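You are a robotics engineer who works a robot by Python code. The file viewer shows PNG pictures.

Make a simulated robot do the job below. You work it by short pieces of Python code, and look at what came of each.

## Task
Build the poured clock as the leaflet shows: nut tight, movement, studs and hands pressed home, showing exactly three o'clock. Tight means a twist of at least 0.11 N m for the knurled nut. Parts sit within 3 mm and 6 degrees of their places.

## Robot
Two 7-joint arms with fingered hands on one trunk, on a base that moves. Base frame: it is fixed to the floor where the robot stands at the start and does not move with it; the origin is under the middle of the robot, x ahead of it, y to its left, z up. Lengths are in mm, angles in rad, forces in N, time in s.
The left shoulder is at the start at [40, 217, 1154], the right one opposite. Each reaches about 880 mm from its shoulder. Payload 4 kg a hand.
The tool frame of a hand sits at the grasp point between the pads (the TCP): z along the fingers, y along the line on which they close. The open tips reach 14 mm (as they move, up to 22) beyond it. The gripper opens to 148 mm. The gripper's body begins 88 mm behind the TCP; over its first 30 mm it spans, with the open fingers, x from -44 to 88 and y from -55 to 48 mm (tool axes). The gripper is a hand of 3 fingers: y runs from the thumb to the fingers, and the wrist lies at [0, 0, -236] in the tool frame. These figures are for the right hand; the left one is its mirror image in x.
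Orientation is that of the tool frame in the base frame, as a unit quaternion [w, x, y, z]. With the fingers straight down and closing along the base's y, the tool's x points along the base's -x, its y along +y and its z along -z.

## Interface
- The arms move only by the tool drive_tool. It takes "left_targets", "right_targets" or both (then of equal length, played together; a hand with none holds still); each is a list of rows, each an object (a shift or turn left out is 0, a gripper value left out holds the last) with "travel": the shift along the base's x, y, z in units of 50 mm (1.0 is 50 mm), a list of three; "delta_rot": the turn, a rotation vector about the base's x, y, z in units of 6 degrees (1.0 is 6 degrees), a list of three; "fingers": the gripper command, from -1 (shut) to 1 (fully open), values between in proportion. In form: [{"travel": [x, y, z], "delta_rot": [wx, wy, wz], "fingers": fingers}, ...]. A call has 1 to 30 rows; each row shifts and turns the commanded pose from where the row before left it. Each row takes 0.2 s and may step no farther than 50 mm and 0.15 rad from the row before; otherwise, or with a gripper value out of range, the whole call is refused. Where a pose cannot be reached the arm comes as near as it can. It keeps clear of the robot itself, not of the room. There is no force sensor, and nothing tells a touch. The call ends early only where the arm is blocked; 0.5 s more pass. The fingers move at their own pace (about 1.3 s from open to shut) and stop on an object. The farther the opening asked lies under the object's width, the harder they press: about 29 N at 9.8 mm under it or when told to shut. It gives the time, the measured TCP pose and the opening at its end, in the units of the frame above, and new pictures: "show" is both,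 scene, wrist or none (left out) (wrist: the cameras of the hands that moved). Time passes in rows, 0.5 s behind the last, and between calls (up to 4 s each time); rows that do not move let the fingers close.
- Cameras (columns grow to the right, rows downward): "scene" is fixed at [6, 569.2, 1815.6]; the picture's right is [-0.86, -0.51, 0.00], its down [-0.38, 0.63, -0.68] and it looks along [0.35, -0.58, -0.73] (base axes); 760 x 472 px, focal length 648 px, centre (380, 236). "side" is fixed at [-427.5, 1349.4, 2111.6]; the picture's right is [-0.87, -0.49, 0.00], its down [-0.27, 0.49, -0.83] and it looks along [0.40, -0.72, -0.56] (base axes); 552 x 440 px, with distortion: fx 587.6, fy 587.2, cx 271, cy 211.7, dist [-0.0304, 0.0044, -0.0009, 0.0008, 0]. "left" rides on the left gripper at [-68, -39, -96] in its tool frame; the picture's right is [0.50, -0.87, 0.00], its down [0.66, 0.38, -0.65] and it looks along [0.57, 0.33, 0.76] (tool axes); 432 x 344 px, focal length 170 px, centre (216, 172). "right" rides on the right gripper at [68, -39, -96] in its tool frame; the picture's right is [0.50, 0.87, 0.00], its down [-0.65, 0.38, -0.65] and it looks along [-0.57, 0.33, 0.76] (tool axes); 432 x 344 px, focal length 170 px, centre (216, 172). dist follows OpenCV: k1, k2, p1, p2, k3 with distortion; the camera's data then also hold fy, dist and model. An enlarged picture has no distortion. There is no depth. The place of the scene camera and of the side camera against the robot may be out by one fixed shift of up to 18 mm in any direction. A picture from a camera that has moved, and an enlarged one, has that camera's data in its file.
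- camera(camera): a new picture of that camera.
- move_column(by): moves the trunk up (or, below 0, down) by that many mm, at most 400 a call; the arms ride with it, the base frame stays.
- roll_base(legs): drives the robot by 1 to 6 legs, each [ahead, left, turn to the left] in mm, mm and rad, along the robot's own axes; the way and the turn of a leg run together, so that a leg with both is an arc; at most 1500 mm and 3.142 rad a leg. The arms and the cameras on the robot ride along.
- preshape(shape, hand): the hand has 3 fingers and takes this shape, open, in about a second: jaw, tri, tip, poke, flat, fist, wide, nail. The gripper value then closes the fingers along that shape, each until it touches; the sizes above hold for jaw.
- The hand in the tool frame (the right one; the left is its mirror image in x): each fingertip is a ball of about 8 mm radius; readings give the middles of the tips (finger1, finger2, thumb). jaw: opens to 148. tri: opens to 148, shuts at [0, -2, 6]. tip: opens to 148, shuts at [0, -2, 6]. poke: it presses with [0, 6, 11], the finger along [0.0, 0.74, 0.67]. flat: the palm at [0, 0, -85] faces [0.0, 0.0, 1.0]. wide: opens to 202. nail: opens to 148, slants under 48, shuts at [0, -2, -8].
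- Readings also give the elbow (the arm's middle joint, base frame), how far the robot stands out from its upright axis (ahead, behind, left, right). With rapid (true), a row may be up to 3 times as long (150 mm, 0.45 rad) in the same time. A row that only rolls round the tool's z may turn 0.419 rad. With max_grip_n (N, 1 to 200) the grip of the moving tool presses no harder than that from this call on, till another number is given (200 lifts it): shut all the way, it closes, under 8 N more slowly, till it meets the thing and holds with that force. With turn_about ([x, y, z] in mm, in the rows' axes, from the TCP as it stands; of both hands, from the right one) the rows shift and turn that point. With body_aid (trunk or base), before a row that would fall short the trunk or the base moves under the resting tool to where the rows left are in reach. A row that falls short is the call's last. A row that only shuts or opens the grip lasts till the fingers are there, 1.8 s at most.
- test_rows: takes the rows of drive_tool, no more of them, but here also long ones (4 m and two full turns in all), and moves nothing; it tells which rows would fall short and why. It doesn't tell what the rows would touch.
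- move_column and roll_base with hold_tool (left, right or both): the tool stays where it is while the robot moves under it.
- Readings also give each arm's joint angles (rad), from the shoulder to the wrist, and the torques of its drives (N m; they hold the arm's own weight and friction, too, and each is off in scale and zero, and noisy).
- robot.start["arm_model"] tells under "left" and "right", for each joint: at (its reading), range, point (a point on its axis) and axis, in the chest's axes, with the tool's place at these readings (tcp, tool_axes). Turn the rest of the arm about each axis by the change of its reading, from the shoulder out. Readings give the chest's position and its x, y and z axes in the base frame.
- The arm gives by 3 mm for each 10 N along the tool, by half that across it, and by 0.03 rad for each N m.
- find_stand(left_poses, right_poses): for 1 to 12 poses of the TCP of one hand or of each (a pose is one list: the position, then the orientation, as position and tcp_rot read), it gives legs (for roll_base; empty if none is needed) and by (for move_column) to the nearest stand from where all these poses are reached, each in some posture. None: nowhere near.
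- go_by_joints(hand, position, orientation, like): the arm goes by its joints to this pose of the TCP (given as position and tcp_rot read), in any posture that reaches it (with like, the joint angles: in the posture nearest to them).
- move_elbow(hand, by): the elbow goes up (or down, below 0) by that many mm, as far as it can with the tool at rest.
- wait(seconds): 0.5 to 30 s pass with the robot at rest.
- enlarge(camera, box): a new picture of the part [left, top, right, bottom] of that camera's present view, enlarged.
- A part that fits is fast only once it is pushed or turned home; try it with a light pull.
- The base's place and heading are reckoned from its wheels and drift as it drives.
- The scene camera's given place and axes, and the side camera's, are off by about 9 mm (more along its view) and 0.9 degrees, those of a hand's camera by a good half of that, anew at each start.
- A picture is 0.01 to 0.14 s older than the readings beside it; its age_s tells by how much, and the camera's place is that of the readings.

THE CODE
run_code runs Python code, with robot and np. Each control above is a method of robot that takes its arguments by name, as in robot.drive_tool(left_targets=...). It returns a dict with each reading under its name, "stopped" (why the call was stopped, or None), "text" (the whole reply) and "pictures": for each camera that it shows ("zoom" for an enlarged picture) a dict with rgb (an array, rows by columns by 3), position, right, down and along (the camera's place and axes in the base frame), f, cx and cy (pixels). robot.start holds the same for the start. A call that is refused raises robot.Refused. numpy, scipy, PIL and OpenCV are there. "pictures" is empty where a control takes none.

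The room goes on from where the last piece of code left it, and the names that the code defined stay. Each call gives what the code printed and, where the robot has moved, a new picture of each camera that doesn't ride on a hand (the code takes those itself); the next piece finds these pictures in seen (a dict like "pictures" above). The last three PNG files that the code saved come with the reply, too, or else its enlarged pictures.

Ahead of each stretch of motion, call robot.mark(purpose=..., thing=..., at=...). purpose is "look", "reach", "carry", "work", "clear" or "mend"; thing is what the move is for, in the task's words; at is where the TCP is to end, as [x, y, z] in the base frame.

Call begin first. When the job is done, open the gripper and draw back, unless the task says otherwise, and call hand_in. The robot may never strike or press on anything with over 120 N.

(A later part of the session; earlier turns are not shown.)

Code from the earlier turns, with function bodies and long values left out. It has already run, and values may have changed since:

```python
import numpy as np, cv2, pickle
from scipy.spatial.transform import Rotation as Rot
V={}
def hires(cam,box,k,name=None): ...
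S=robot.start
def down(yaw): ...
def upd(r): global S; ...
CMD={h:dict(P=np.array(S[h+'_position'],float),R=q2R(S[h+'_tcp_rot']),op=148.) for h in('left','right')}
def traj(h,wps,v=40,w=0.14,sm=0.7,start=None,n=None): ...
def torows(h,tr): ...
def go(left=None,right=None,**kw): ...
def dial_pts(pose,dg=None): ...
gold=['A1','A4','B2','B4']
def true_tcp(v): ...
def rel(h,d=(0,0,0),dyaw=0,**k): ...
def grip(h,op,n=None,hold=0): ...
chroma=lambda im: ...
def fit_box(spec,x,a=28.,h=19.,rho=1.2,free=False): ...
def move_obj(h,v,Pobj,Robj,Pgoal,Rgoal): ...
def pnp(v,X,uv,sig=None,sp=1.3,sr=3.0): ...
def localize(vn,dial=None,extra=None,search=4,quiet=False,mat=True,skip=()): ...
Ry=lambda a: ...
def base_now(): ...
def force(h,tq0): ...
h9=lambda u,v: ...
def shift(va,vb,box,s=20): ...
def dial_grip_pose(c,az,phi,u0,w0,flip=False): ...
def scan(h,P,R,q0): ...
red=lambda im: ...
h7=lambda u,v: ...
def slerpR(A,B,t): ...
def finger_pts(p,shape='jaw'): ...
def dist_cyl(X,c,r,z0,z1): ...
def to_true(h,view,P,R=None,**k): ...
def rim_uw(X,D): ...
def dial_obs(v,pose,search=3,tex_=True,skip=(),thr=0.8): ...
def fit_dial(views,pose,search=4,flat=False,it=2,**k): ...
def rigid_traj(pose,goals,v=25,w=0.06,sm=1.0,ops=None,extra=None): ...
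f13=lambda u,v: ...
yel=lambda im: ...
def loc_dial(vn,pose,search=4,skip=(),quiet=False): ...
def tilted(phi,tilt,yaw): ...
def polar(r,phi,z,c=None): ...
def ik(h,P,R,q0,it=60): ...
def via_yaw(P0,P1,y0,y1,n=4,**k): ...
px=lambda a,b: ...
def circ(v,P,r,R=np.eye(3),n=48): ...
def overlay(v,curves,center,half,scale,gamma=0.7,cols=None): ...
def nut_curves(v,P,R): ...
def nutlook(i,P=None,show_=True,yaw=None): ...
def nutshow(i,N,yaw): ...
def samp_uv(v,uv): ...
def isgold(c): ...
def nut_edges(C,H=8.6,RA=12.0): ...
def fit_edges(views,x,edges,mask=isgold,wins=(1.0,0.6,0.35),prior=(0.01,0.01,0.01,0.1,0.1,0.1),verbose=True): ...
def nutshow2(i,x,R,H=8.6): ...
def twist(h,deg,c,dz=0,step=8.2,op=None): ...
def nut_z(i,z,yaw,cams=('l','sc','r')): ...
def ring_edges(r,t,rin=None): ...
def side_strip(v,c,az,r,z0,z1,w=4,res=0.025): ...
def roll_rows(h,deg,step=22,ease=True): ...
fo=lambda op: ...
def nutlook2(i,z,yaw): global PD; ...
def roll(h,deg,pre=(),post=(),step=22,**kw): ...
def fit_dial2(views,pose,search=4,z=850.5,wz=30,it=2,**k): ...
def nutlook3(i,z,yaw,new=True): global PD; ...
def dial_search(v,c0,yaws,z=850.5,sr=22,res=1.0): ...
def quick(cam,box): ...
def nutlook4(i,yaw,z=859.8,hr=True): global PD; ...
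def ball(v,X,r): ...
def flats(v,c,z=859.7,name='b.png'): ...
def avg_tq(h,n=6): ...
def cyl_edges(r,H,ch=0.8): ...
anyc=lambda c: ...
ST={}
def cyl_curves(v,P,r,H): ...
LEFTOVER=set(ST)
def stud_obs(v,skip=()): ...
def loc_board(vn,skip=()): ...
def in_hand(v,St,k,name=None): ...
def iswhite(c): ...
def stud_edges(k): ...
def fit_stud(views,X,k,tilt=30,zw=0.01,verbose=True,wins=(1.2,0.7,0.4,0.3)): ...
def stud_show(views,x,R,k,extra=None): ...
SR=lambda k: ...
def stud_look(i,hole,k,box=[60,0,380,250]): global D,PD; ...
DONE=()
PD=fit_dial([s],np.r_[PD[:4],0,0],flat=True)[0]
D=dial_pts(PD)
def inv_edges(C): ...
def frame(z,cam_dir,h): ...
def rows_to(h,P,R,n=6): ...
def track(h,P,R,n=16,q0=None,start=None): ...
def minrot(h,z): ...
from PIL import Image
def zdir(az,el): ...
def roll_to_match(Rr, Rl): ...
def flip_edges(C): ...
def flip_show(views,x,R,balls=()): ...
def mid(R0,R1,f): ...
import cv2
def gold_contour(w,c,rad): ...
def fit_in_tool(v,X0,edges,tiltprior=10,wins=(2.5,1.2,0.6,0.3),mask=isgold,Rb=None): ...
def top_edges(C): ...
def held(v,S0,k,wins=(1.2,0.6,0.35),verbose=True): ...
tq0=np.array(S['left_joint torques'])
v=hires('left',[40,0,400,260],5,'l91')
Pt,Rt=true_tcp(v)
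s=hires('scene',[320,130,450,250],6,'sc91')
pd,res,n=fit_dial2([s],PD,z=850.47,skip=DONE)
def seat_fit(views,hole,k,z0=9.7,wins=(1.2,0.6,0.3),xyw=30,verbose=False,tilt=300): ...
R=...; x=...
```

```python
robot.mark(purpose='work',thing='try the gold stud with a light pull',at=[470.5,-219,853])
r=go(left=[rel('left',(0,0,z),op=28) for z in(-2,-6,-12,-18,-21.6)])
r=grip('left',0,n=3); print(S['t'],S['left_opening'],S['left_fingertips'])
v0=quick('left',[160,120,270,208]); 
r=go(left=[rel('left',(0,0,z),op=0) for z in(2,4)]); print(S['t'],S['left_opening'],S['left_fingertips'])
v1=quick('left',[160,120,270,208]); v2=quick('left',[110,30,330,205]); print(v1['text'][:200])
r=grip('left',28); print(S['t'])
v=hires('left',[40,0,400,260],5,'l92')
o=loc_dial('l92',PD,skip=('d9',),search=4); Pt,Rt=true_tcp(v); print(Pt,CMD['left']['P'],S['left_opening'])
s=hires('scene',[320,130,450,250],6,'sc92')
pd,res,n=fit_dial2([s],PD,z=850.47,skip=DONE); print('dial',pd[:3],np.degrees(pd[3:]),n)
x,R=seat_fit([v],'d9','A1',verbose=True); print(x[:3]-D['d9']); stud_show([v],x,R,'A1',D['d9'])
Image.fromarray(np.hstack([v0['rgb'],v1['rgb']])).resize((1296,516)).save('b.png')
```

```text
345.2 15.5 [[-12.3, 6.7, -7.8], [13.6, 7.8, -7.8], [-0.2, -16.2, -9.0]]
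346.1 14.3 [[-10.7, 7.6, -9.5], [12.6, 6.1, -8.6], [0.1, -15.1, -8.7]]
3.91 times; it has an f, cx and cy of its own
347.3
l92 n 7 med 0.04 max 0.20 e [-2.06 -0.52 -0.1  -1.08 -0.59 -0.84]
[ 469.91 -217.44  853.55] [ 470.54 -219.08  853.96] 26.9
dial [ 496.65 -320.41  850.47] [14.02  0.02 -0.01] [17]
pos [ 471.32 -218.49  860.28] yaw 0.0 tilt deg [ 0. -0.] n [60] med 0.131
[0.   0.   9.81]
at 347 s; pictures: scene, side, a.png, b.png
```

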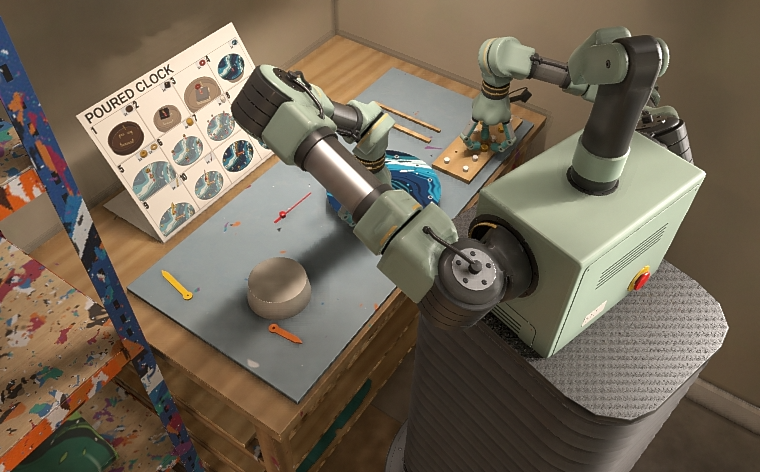

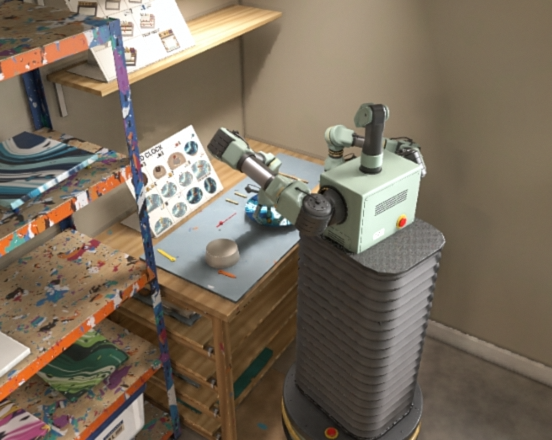

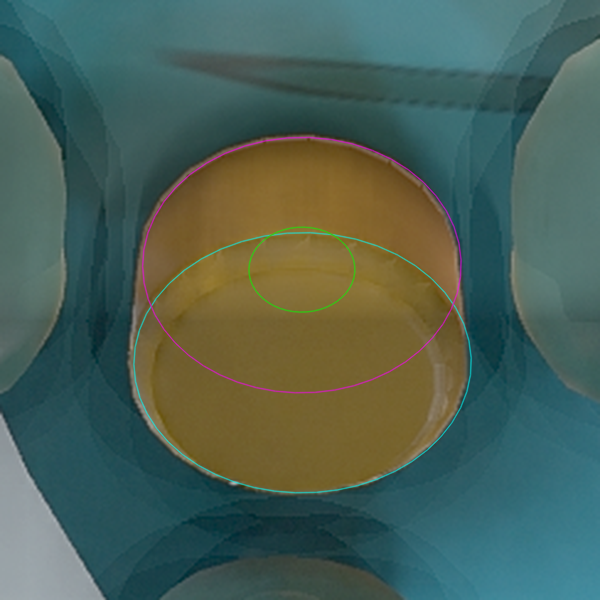

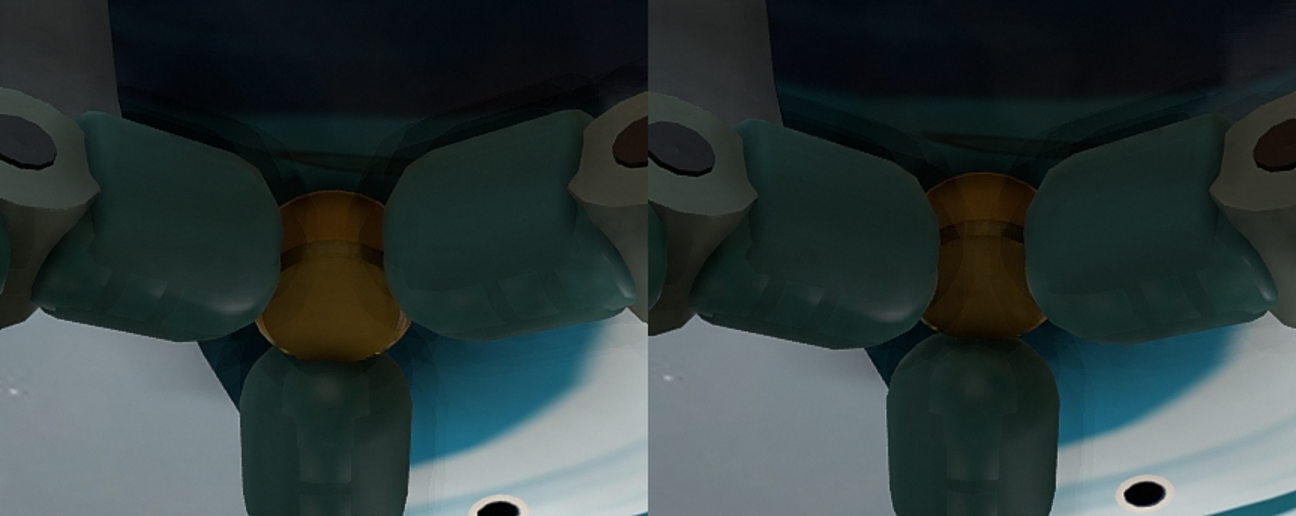

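```python
DONE=('d9',)
v=hires('right',[40,0,400,260],5,'r93'); loc_board('r93',skip=('A1',)); Pt,Rt=true_tcp(v); print(Pt,CMD['right']['P'],S['right_opening'])
x,R=fit_edges([v],np.r_[ST['B2'],0,0,0],stud_edges('B2'),mask=isgold,wins=(1.5,0.7,0.3),prior=(.01,.01,300,100,300,300)); print(x[:3]-ST['B2'],Rt.T@(x[:3]-Pt))
stud_show([v],x,R,'B2'); Image.fromarray(v['rgb']).resize((1260,910)).save('b.png')
```

```text
r93 e [-0.04 -0.99  0.11  1.83 -2.48  0.85] {'m8': 0.03, 'm10': 0.02, 'm12': 0.05, 'A2': 0.21, 'B0': 0.11, 'B1': 0.03, 'B2': 0.05, 'A4': 0.34, 'B4': 0.34, 'B3': 0.06}
[ 370.2  -577.81  838.61] [ 370.42 -578.02  839.  ] 31.1
pos [ 371.25 -578.89  835.4 ] yaw -0.0 tilt deg [-0.  0.] n [58] med 0.048
[0.18 0.26 0.  ] [-0.47 -1.43  3.21]
at 347 s; pictures: a.png, b.png
```

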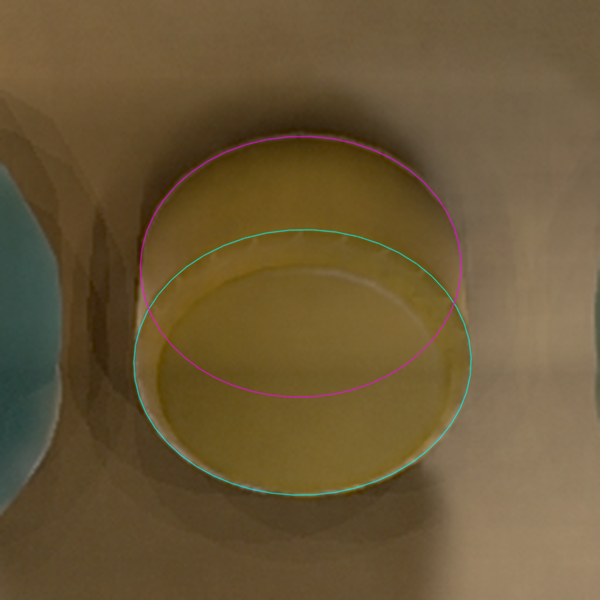

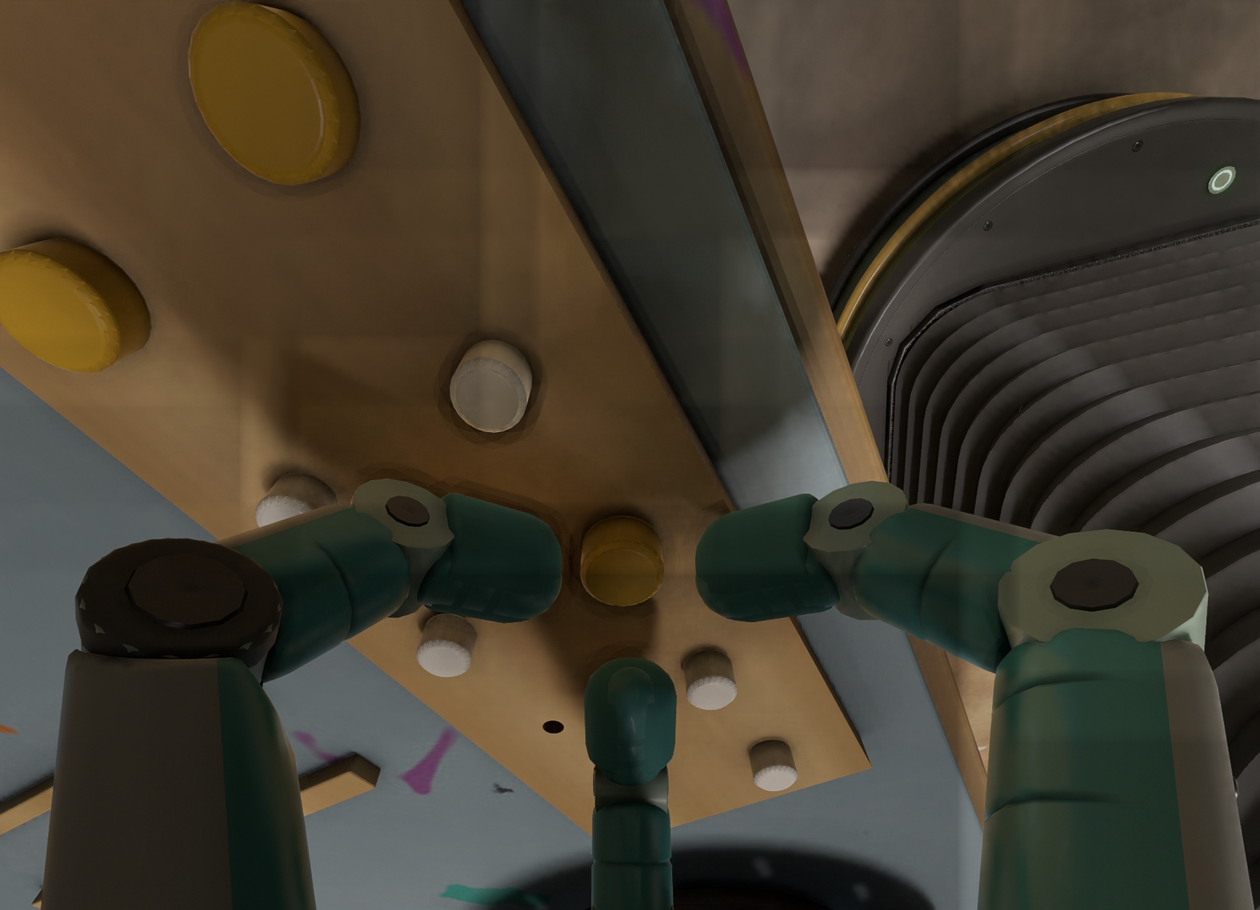

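```python
def both(wl,wr,vl=40,vr=40,w=0.14,sm=0.6):
    tl=traj('left',wl,v=vl,w=w,sm=sm) if wl else None; tr=traj('right',wr,v=vr,w=w,sm=sm) if wr else None
    return go(left=tl,right=tr)
robot.mark(purpose='reach',thing='gold stud',at=[370.4,-578,825.5])
wl=[rel('left',(0,0,28),v=16),dict(P=np.array([478,-100,905.]),R=down(5)),dict(P=np.array([495,85,900.]),R=down(-28),op=30)]
r=both(wl,[rel('right',(0.2,0,-13.6),v=5)])
v=hires('right',[40,0,400,260],5,'r94'); loc_board('r94',skip=('A1',)); Pt,Rt=true_tcp(v); print(Pt,CMD['right']['P'],'top in tool',Rt.T@(x[:3]-Pt))
r=grip('right',0,n=8); print(S['right_opening'],S['right_fingertips'])
r=go(right=[rel('right',(0,0,z),op=0) for z in(2,4.5)]); print(S['t'],S['right_opening'],S['right_fingertips'])
v=hires('right',[40,0,400,260],5,'r95'); loc_board('r95',skip=('A1','B2')); Pt,Rt=true_tcp(v); print(Pt)
s=hires('scene',[425,95,535,195],6,'sc95')
x,R=fit_stud([v,s],Pt+Rt@np.array([-0.3,-1.4,-10.3]),'B2',tilt=5); print('in tool',Rt.T@(x[:3]-Pt)); stud_show([v,s],x,R,'B2'); print(robot.wait.__name__, S['t'])
```

```text
r94 e [ 0.26 -0.95 -0.12  0.54 -2.97  0.83] {'m10': 0.12, 'm11': 0.48, 'm12': 0.08, 'A2': 0.19, 'B0': 0.08, 'B1': 0.02, 'B2': 0.03, 'B3': 0.11}
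[ 370.07 -577.77  825.93] [ 370.62 -578.02  825.4 ] top in tool [-0.62 -1.5  -9.47]
15.6 [[12.1, 6.4, -9.3], [-12.1, 6.7, -8.5], [0.1, -16.2, -9.2]]
353.2 15.1 [[12.1, 6.4, -9.3], [-12.1, 6.7, -8.5], [0.1, -16.2, -9.2]]
r95 e [ 0.21 -0.38 -0.17 -0.79 -0.96  0.7 ] {'m10': 0.02, 'm12': 0.06, 'A2': 0.23, 'B0': 0.18, 'B1': 0.05, 'B4': 0.1, 'B3': 0.07}
[ 370.18 -577.91  829.83]
pos [ 371.61 -579.81  839.56] yaw -0.0 tilt deg [3.37 5.15] n [45, 33] med 0.086
in tool [-0.48 -2.33 -9.73]
call 353.2
at 353 s; pictures: scene, side, a.png
```

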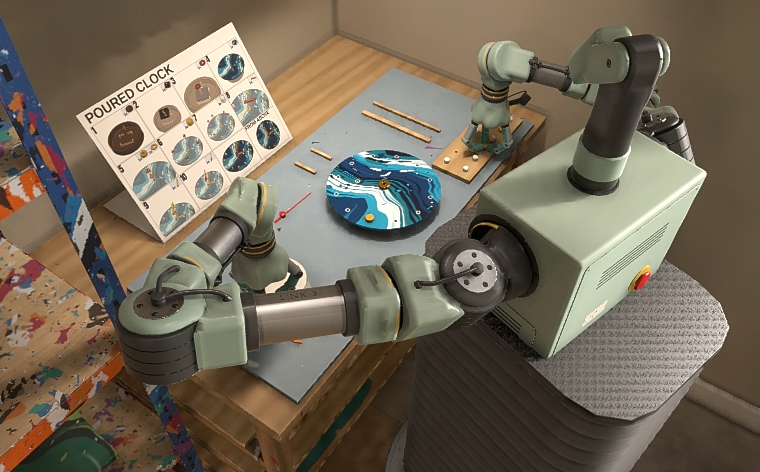

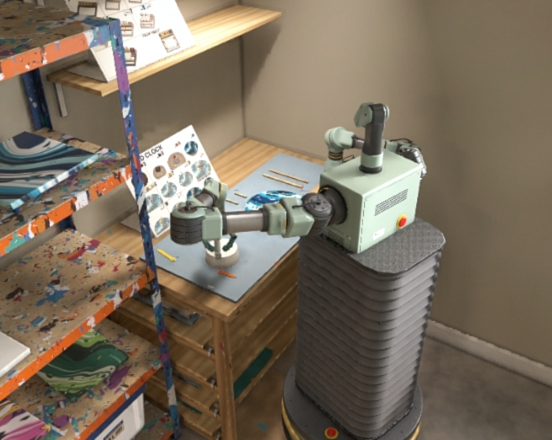

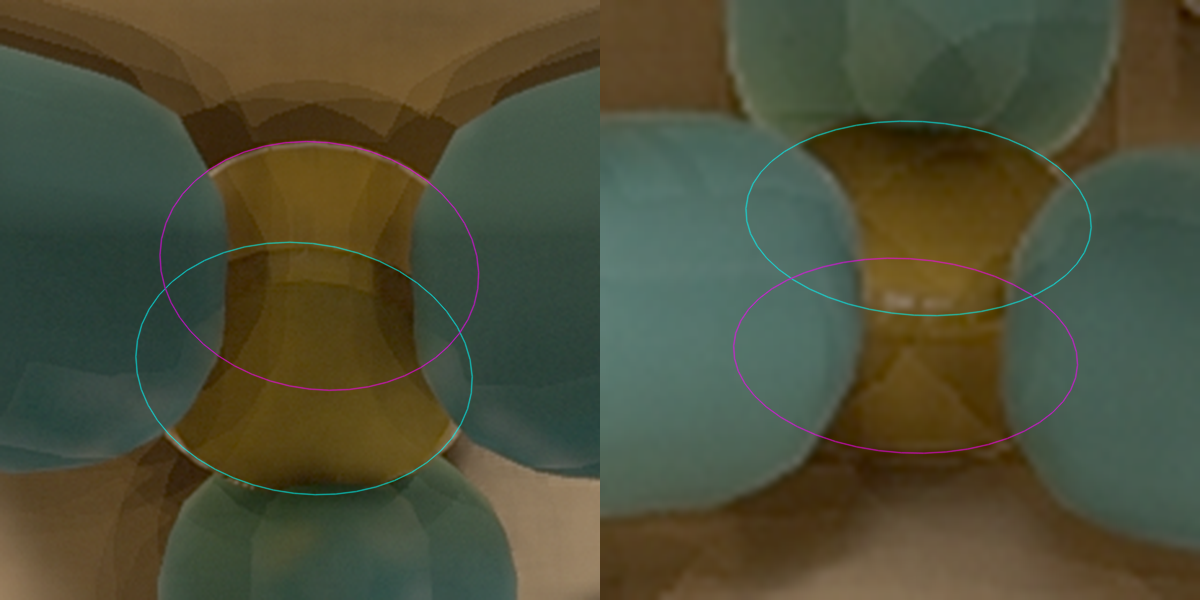

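```python
LEFTOVER.discard('B2'); St=Rt.T@(x[:3]-Pt); St=np.array([-0.4,-1.9,-9.7])
def carry_to(hole,yaw,St,zt=20.0,lift=30,h='right',off=(0,0,0)):
    R1=down(yaw); P1=D[hole]+[0,0,zt]-R1@St+np.array(off); c=CMD[h]; zc=max(878.,P1[2]+16)
    dxy=(P1-c['P'])[:2]; L_=np.linalg.norm(dxy); u=np.r_[dxy/L_,0]
    w=[dict(P=c['P']+[0,0,14],v=10),dict(P=np.r_[c['P'][:2],zc]+u*18,R=mid(c['R'],R1,0.12),v=28),dict(P=np.r_[P1[:2],zc]-u*10,R=mid(c['R'],R1,0.96),v=40),dict(P=P1+[0,0,6],R=R1,v=14),dict(P=P1,v=6)]
    return traj(h,w,sm=0.55),P1
t,P1=carry_to('d3',26,St,off=(0.5,-0.6,-1.4)); print([np.round(p['P']) for p in t])
robot.mark(purpose='carry',thing='gold stud to the 3 o\'clock hole',at=P1.tolist())
r=go(right=t); print(S['t'],S['right_opening'],S['right_fingertips'])
def hover_look(i,hole,k,St,tilt=3):
    global PD,D
    v=hires('right',[40,0,400,260],5,'r%d'%i); s=hires('scene',[320,130,450,250],6,'sc%d'%i)
    pd,res,n=fit_dial2([s],PD,z=850.47,skip=DONE); print('dial',pd[:3],np.degrees(pd[3:]),n)
    if n[0]>25: PD=pd; D=dial_pts(PD[:4])
    loc_dial('r%d'%i,PD,skip=DONE+(hole,)); Pt,Rt=true_tcp(v); X=Pt+Rt@St; print('tcp',Pt,'cmd',CMD['right']['P'],'if held',X-D[hole])
    x,R=fit_stud([v,s],X,k,tilt=tilt,wins=(1.2,0.8,0.5,0.3)); tip=x[:3]-R[:,2]*(SR(k)[1]+3)
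    print('top - hole',x[:3]-D[hole],'pin - hole',tip-D[hole],'in tool',Rt.T@(x[:3]-Pt)); stud_show([v,s],x,R,k,D[hole])
    return x,R,Pt,Rt
x,R,Pt,Rt=hover_look(96,'d3','B2',St)
```

```text
[array([ 371., -578.,  833.]), array([ 372., -577.,  843.]), array([ 377., -571.,  860.]), array([ 391., -557.,  875.]), array([ 414., -532.,  878.]), array([ 440., -506.,  878.]), array([ 466., -479.,  878.]), array([ 491., -453.,  878.]), array([ 511., -432.,  875.]), array([ 519., -423.,  868.]), array([ 521., -421.,  861.]), array([ 521., -421.,  859.])]
355.9 15.0 [[12.3, 6.7, -8.9], [-11.5, 5.6, -8.8], [0.1, -16.2, -9.2]]
dial [ 496.66 -320.39  850.47] [14.   -0.01 -0.01] [52]
r96 n 29 med 0.05 max 0.27 e [-0.69 -0.77 -0.73 -0.96 -0.43 -1.36]
tcp [ 521.55 -420.04  861.12] cmd [ 521.35 -421.31  859.37] if held [ 0.66  0.66 20.34]
pos [ 523.34 -422.24  869.95] yaw -0.0 tilt deg [5.27 5.92] n [41, 30] med 0.097
top - hole [ 1.28  0.02 19.48] pin - hole [-0.03  1.19  6.9 ] in tool [-0.68 -2.74 -8.84]
at 356 s; pictures: scene, side, a.png
```

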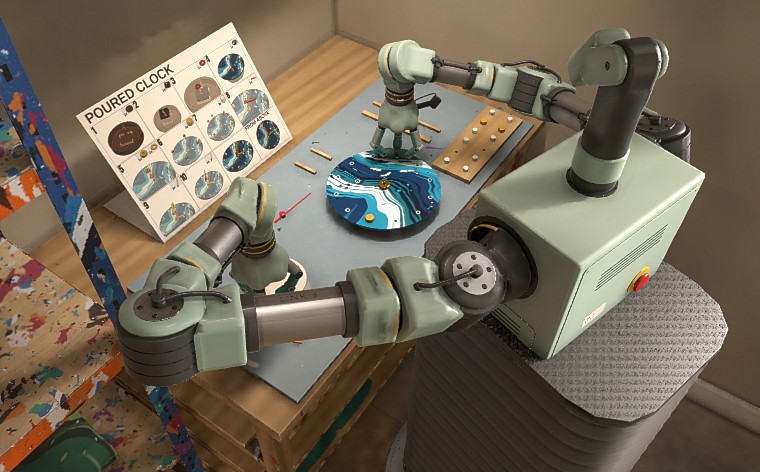

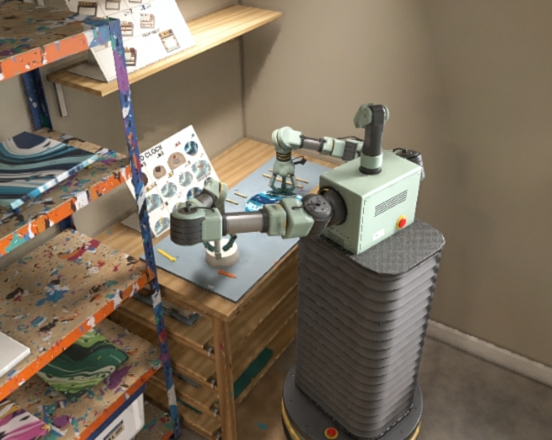

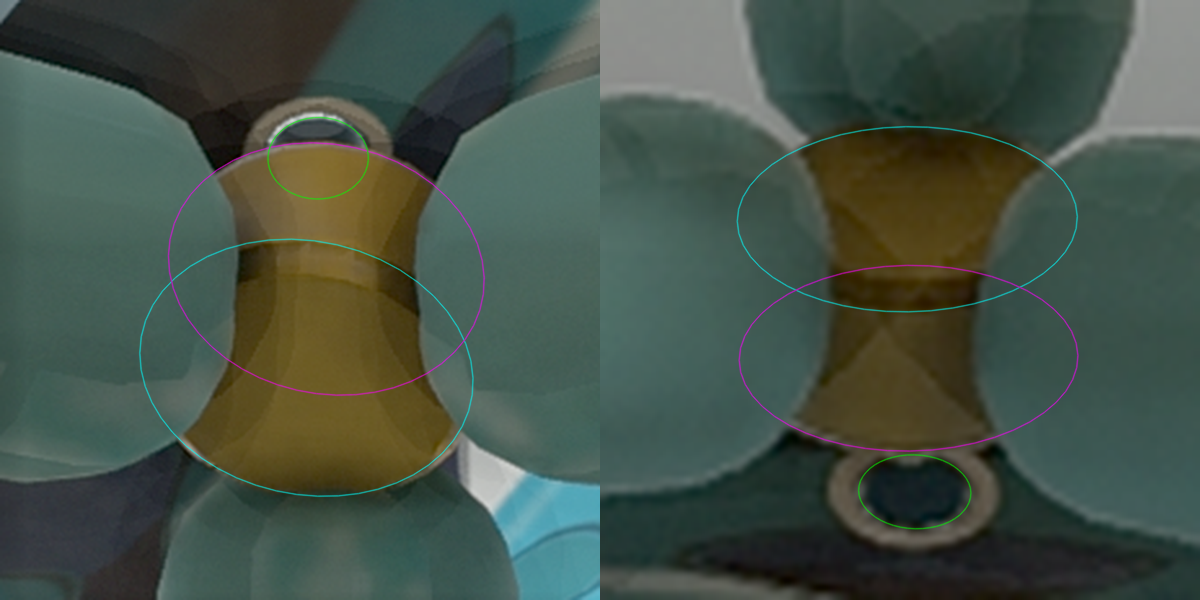

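```python
v=V['r96']; Robj=Rot.from_rotvec(np.r_[x[4:6]*0.85,0]).as_matrix()
Pobj=x[:3]-R[:,2]*9.7
w=move_obj('right',v,Pobj,Robj,D['d3']+[0,0,6.6],np.eye(3)); print(w['P']-CMD['right']['P'])
r=go(right=traj('right',[w],v=3,w=0.05,sm=0.4)); print(S['t'],S['right_opening'])
St=Rt.T@(x[:3]-Pt)
x,R,Pt,Rt=hover_look(97,'d3','B2',St)
```

```text
[-0.34 -0.86 -3.45]
357.1 15.0
dial [ 496.66 -320.39  850.47] [14.02  0.   -0.02] [53]
r97 n 26 med 0.05 max 0.33 e [ 0.14 -0.44 -0.12  2.78 -0.97  0.33]
tcp [ 520.72 -421.83  857.59] cmd [ 521.01 -422.17  855.92] if held [-0.36 -1.11 16.22]
pos [ 521.28 -423.42  867.02] yaw -0.0 tilt deg [0.85 1.4 ] n [41, 21] med 0.058
top - hole [-0.81 -1.17 16.55] pin - hole [-1.12 -0.98  3.86] in tool [-0.26 -2.64 -9.2 ]
at 357 s; pictures: scene, side, a.png
```

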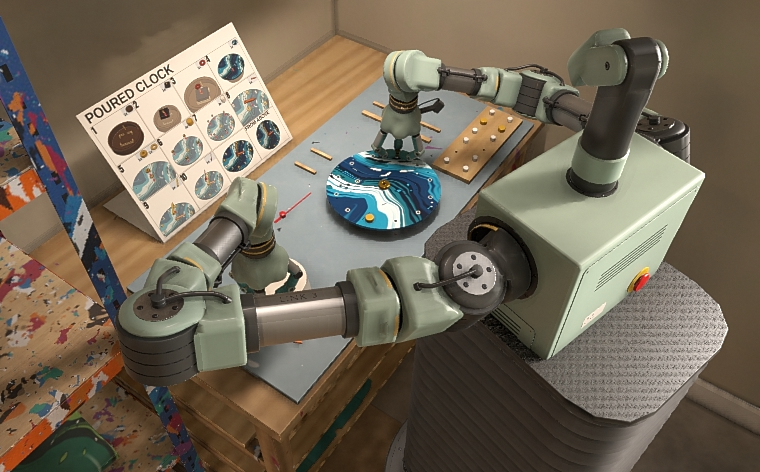

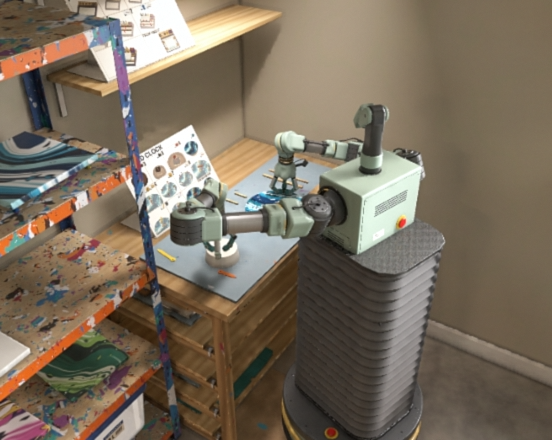

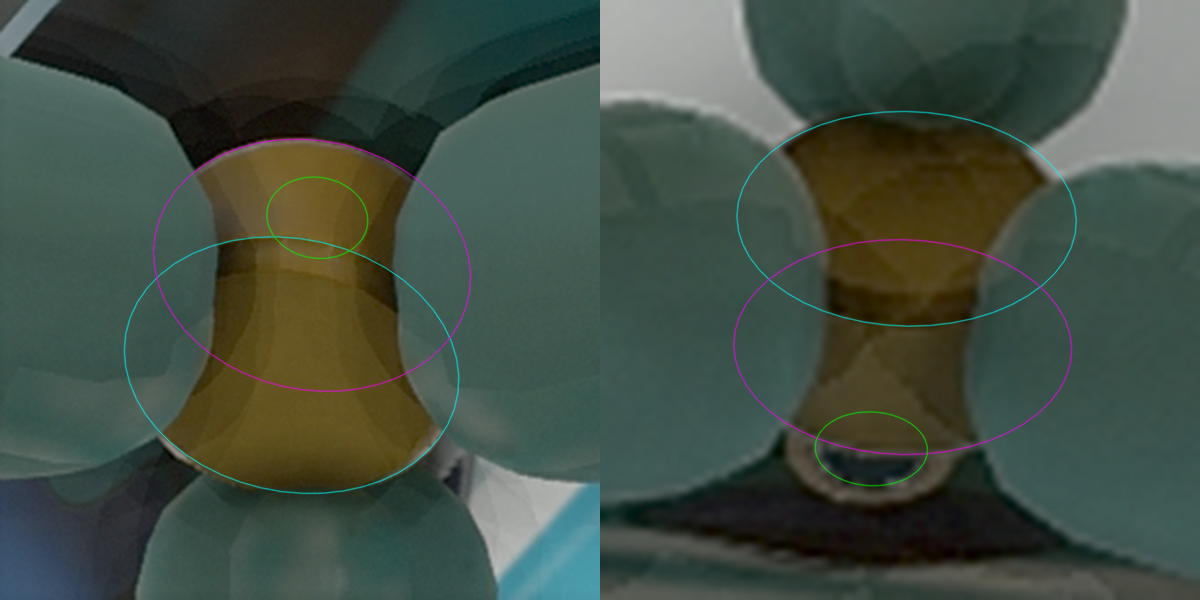

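```python
r=go(right=traj('right',[rel('right',(0.9,0.9,-0.8)),rel('right',(0.9,0.9,-5.0))],v=2.5,sm=0.4)); print(S['t'],S['right_opening'],S['right_fingertips'])
St=Rt.T@(x[:3]-Pt)
x,R,Pt,Rt=hover_look(98,'d3','B2',St)
```

```text
358.3 15.0 [[12.3, 6.7, -8.9], [-11.9, 6.0, -9.6], [0.1, -16.2, -9.2]]
dial [ 496.73 -320.45  850.47] [14.08  0.02 -0.  ] [50]
r98 n 22 med 0.05 max 0.38 e [ 0.65 -0.47 -1.42  0.16 -0.78  1.75]
tcp [ 522.29 -420.47  852.3 ] cmd [ 521.91 -421.27  850.92] if held [ 0.56  0.25 11.26]
pos [ 523.21 -422.29  861.21] yaw 0.0 tilt deg [0.14 4.58] n [41, 20] med 0.052
top - hole [ 0.94 -0.01 10.74] pin - hole [-0.07  0.03 -1.92] in tool [-0.46 -2.97 -8.64]
at 358 s; pictures: scene, side, a.png
```

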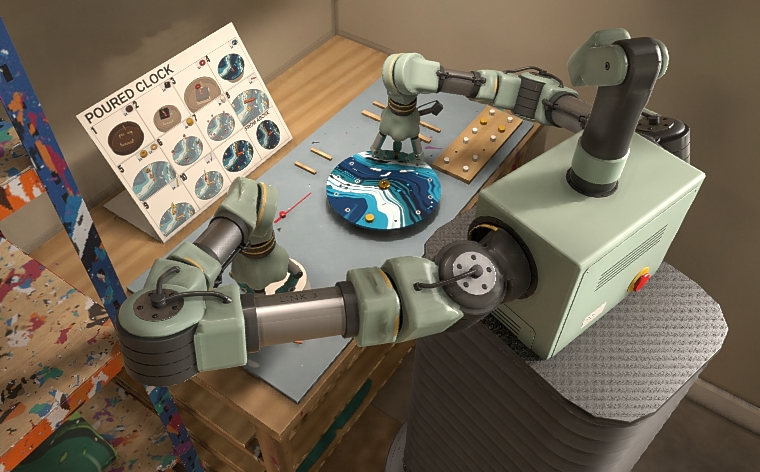

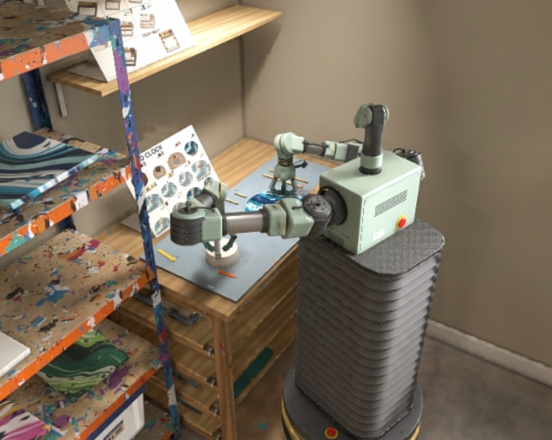

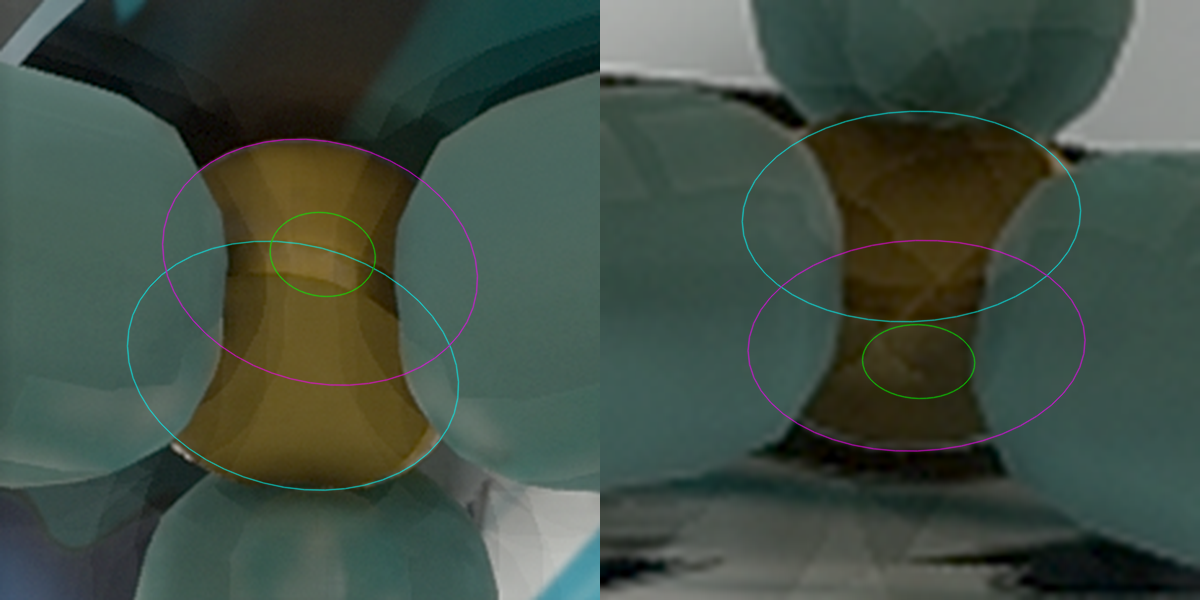

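```python
robot.mark(purpose='work',thing='press the gold stud home and try it with a light pull',at=(CMD['right']['P']-[0,0,4.4]).tolist())
tq0=np.array(S['right_joint torques'])
r=go(right=[rel('right',(-0.2,0,z),op=0) for z in(-1.6,-3.2,-4.5)]); print(S['t'],S['right_opening'],S['right_fingertips'],force('right',tq0))
r=upd(robot.drive_tool(right_targets=torows('right',[rel('right',(0,0,3.6),op=0)]),max_grip_n=3)); CMD['right']['P']=CMD['right']['P']+[0,0,3.6]
print(S['t'],S['right_opening'],S['right_fingertips'],force('right',tq0))
x,R,Pt,Rt=hover_look(99,'d3','B2',np.array([-0.4,-2.8,-9.0]))
```

```text
359.4 14.6 [[12.2, 4.3, -9.4], [-10.7, 6.1, -9.5], [0.0, -14.4, -10.7]] [-1.86  1.29  4.23]
360.2 14.5 [[12.0, 6.1, -9.4], [-11.3, 6.0, -8.4], [0.0, -14.4, -10.7]] [ 0.03  1.53 -1.32]
dial [ 496.75 -320.47  850.47] [14.1   0.04  0.01] [50]
r99 n 21 med 0.04 max 0.30 e [-0.56  0.32 -0.86  0.36  0.84  0.71]
tcp [ 521.92 -421.12  851.66] cmd [ 521.71 -421.27  850.02] if held [ 0.36 -0.5  10.45]
pos [ 522.88 -422.32  860.08] yaw -0.0 tilt deg [-0.21  2.85] n [37, 20] med 0.091
top - hole [ 0.54 -0.03  9.61] pin - hole [-0.09 -0.08 -3.07] in tool [-0.73 -2.37 -8.19]
at 360 s; pictures: scene, side, a.png
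```

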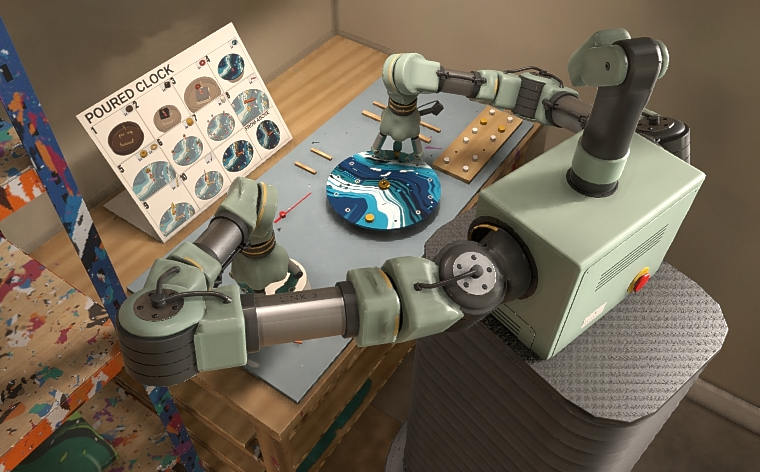

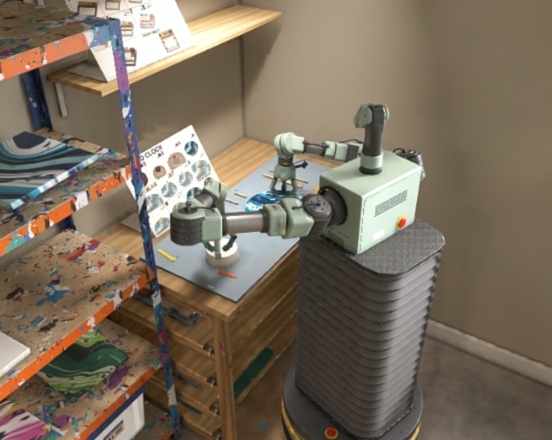

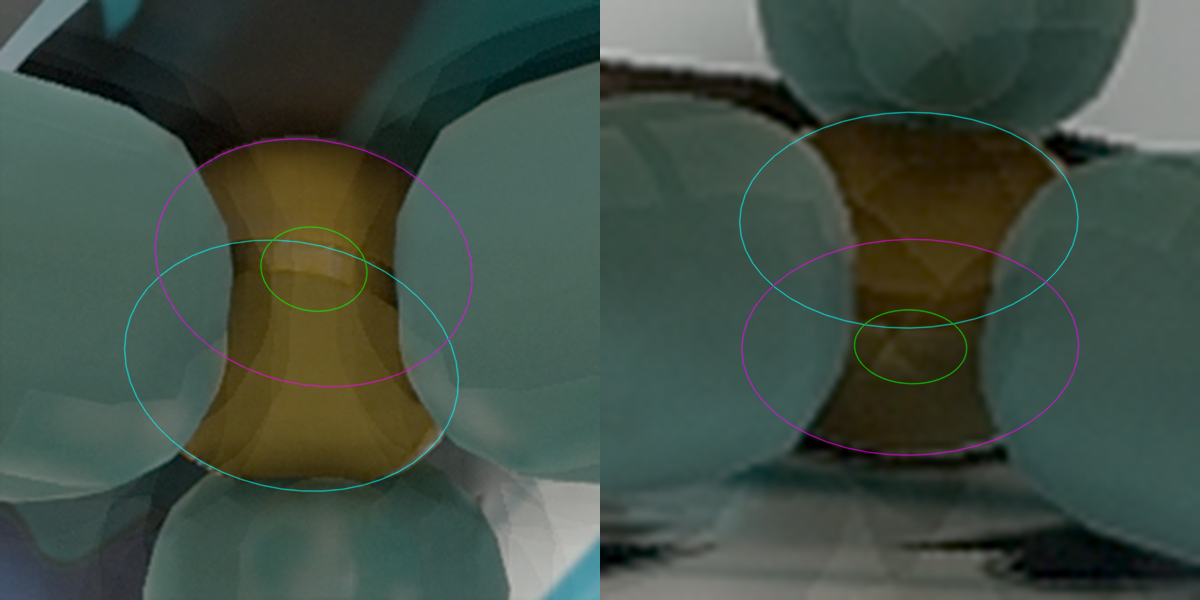

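```python
r=go(right=[rel('right',(0,0,z),op=0) for z in(1.5,3)]); print(S['t'],S['right_opening'],S['right_fingertips'],force('right',tq0))
v1=quick('right',[160,120,270,208]); s1=quick('scene',[375,135,425,166])
r=grip('right',30)
x,R,Pt,Rt=hover_look(100,'d3','B2',np.array([-0.7,-2.0,-5.3]),tilt=3)
Image.fromarray(np.hstack([cv2.resize(v1['rgb'],(600,478)),cv2.resize(s1['rgb'],(770,478))])).save('b.png')
```

```text
361.1 13.8 [[12.2, 5.6, -8.3], [-12.0, 7.0, -9.3], [0.7, -15.9, -9.2]] [ 1.38  1.37 -3.19]
dial [ 496.75 -320.46  850.47] [14.09 -0.01 -0.01] [50]
r100 n 22 med 0.04 max 0.48 e [-0.26  0.32 -0.17  0.19  1.09  0.63]
tcp [ 521.82 -421.05  854.59] cmd [ 521.71 -421.27  853.02] if held [0.54 0.14 9.62]
pos [ 522.44 -422.44  860.53] yaw -0.0 tilt deg [-1.21 -0.24] n [63, 50] med 0.059
top - hole [ 0.14 -0.15 10.06] pin - hole [ 0.19 -0.42 -2.64] in tool [-0.23 -2.14 -5.74]
at 362 s; pictures: scene, side, a.png, b.png
```

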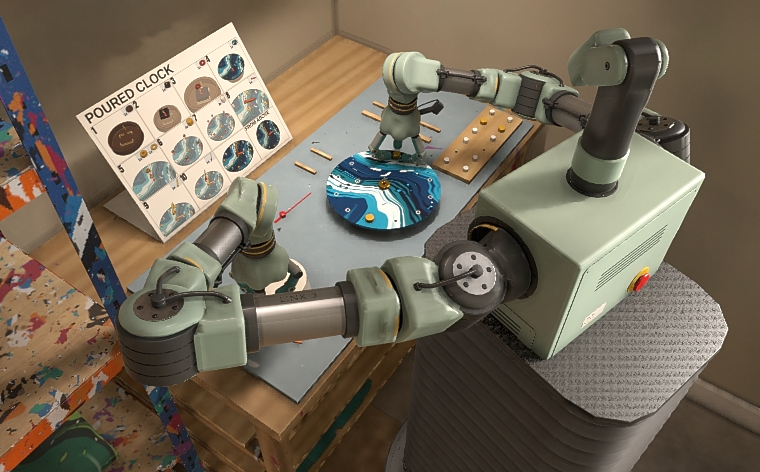

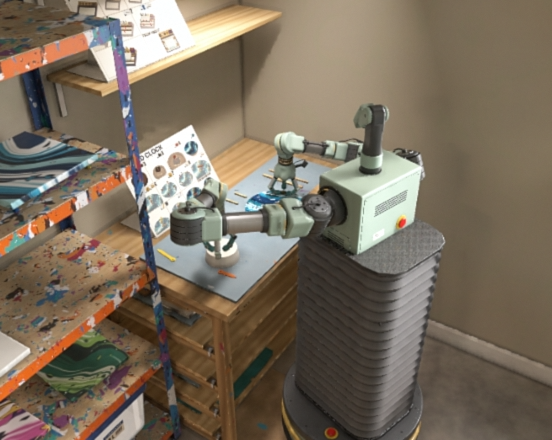

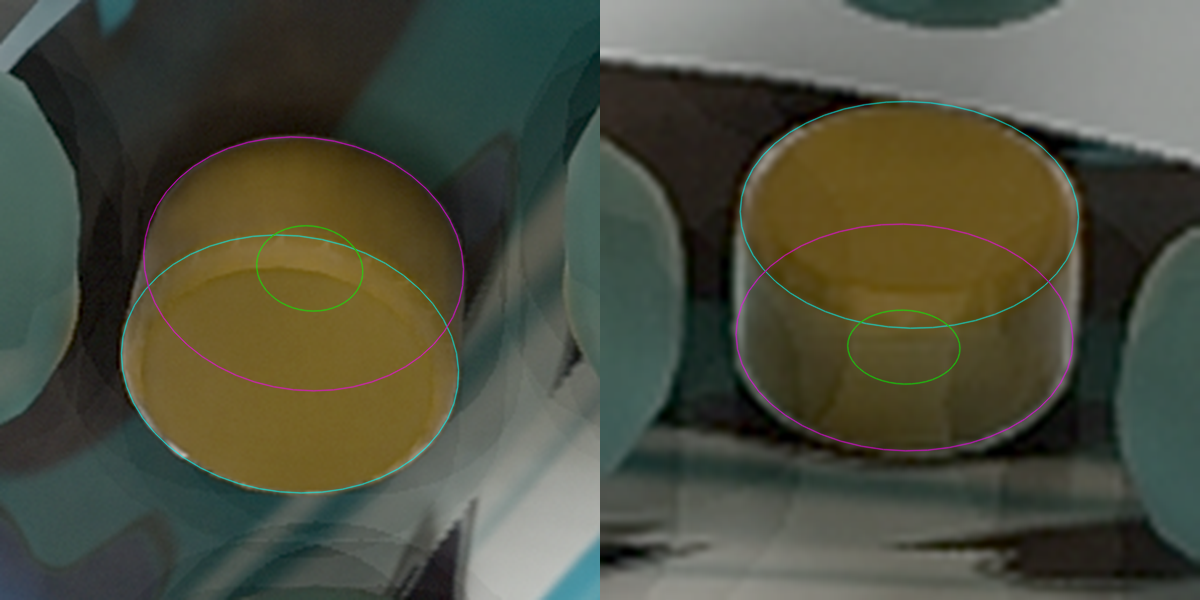

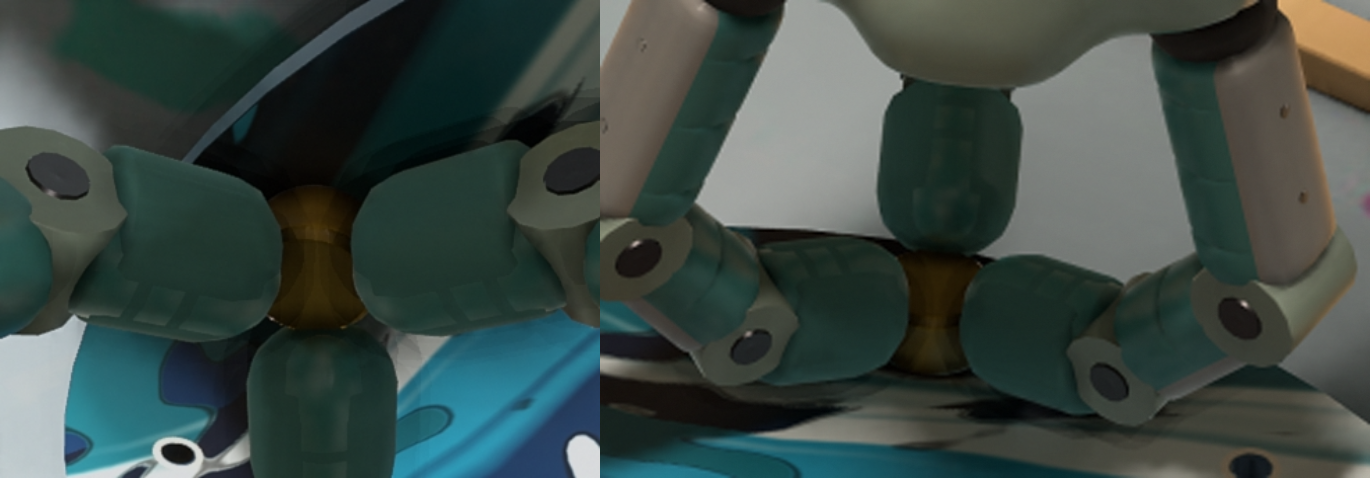

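```python
DONE=('d9','d3')
s=V['sc100']; v=V['r100']
for hole in('d3','d9'):
    x,R=seat_fit([s],hole,'A1',verbose=True); print(hole,'scene',x[:3]-D[hole])
    x,R=seat_fit([v],hole,'A1',verbose=True); print(hole,'hand',x[:3]-D[hole])
    x,R=seat_fit([s,v],hole,'A1',xyw=0.01,verbose=True); print(hole,'both',x[:3]-D[hole])
stud_show([v,s],x,R,'A1',D['d9'])
```

```text
pos [ 522.31 -422.28  860.81] yaw 0.0 tilt deg [-0.  0.] n [45] med 0.053
d3 scene [-0.   -0.   10.34]
pos [ 522.31 -422.28  860.66] yaw -0.0 tilt deg [-0.  0.] n [54] med 0.122
d3 hand [ 0.   -0.   10.19]
pos [ 522.44 -422.55  860.56] yaw -0.0 tilt deg [-0.  0.] n [45, 63] med 0.051
d3 both [ 0.14 -0.27 10.09]
pos [ 471.19 -218.63  860.31] yaw 0.0 tilt deg [-0. -0.] n [54] med 0.065
d9 scene [0.   0.   9.84]
numpy/_core/fromnumeric.py:3860: RuntimeWarning: Mean of empty slice.
  return _methods._mean(a, axis=axis, dtype=dtype,
numpy/_core/_methods.py:144: RuntimeWarning: invalid value encountered in scalar divide
  ret = ret.dtype.type(ret / rcount)
pos [ 471.19 -218.63  860.17] yaw 0.0 tilt deg [0. 0.] n [0] med nan
d9 hand [0.  0.  9.7]
pos [ 467.66 -212.57  867.54] yaw -0.0 tilt deg [-0. -0.] n [51, 0] med 0.048
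d9 both [-3.53  6.06 17.07]
at 362 s; pictures: a.png
```

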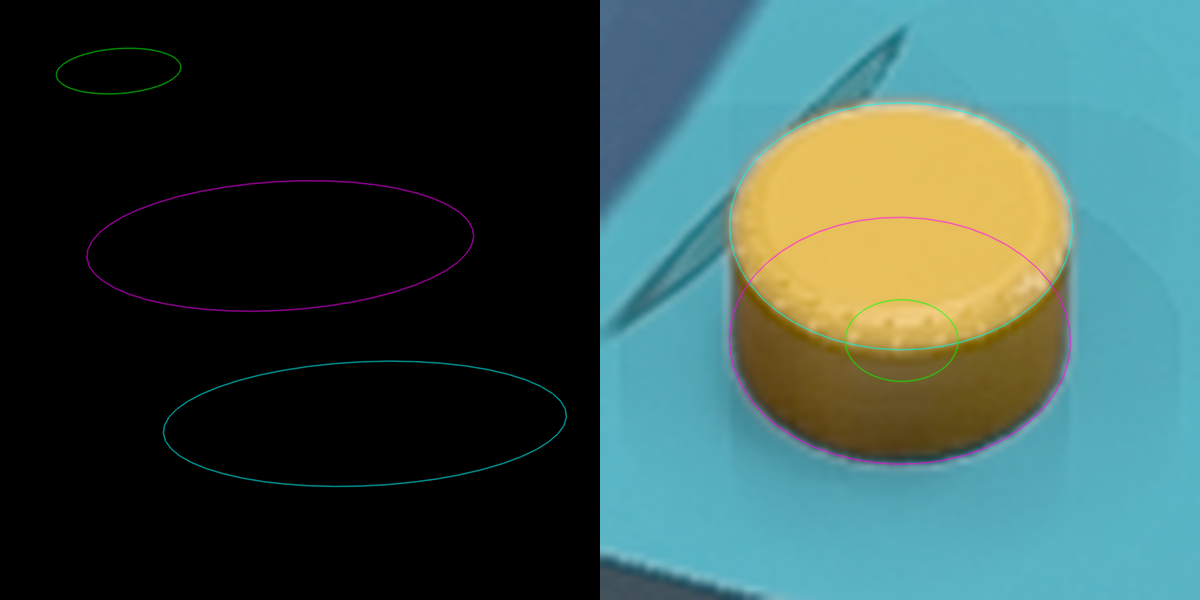

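```python
Pt,Rt=true_tcp(V['r100']); R1=down(26); off=CMD['right']['P']-Pt
Pg=D['d3']-R1@np.array([-0.2,-1.3,0])+off; Pg[2]=860.5
r=go(right=traj('right',[dict(P=Pg,R=R1)],v=4,w=0.06,sm=0.4))
r=grip('right',0,n=20); tq0=np.array(S['right_joint torques'])
r=go(right=[rel('right',(0,0,z),op=0) for z in(-3.5,-6.5,-8.8)]); print(S['t'],S['right_position'],S['right_fingertips'],force('right',tq0))
r=go(right=[rel('right',(0,0,z),op=o) for z,o in((6,0),(13,0),(19,30))]); print(S['t'])
x,R,Pt,Rt=hover_look(101,'d3','B2',Rt.T@np.array([0.6,-1.2,-11.5]),tilt=30)
s=V['sc101']; v=V['r101']
for hole in('d3','d9'):
    x,R=seat_fit([s],hole,'A1'); print(hole,'scene',x[:3]-D[hole])
x,R=seat_fit([v],'d3','A1'); print('hand',x[:3]-D['d3'])
x,R=seat_fit([s,v],'d3','A1',xyw=0.01); print('both',x[:3]-D['d3']); stud_show([v,s],x,R,'A1',D['d3'])
```

```text
366.4 [520.6, -422.1, 858.2] [[5.4, 3.4, -8.3], [-6.6, 3.2, -7.4], [0.6, -5.8, -7.9]] [-1.07 -0.21  9.15]
367.5
dial [ 496.75 -320.46  850.47] [14.09 -0.   -0.01] [53]
r101 n 32 med 0.04 max 0.51 e [-0.55 -0.22 -0.19 -0.67 -1.69 -1.02]
tcp [ 520.89 -420.67  872.09] cmd [ 521.44 -421.42  870.7 ] if held [-1.8   1.31 10.05]
pos [ 522.46 -422.5   860.43] yaw 0.0 tilt deg [-1.35 -0.01] n [61, 53] med 0.077
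top - hole [ 0.15 -0.21  9.96] pin - hole [ 0.16 -0.51 -2.74] in tool [-0.58 -2.34 11.66]
d3 scene [-0.   -0.   10.31]
d9 scene [0.   0.   9.83]
hand [ 0.   -0.    9.85]
both [ 0.14 -0.33  9.97]
at 367 s; pictures: scene, side, a.png
```

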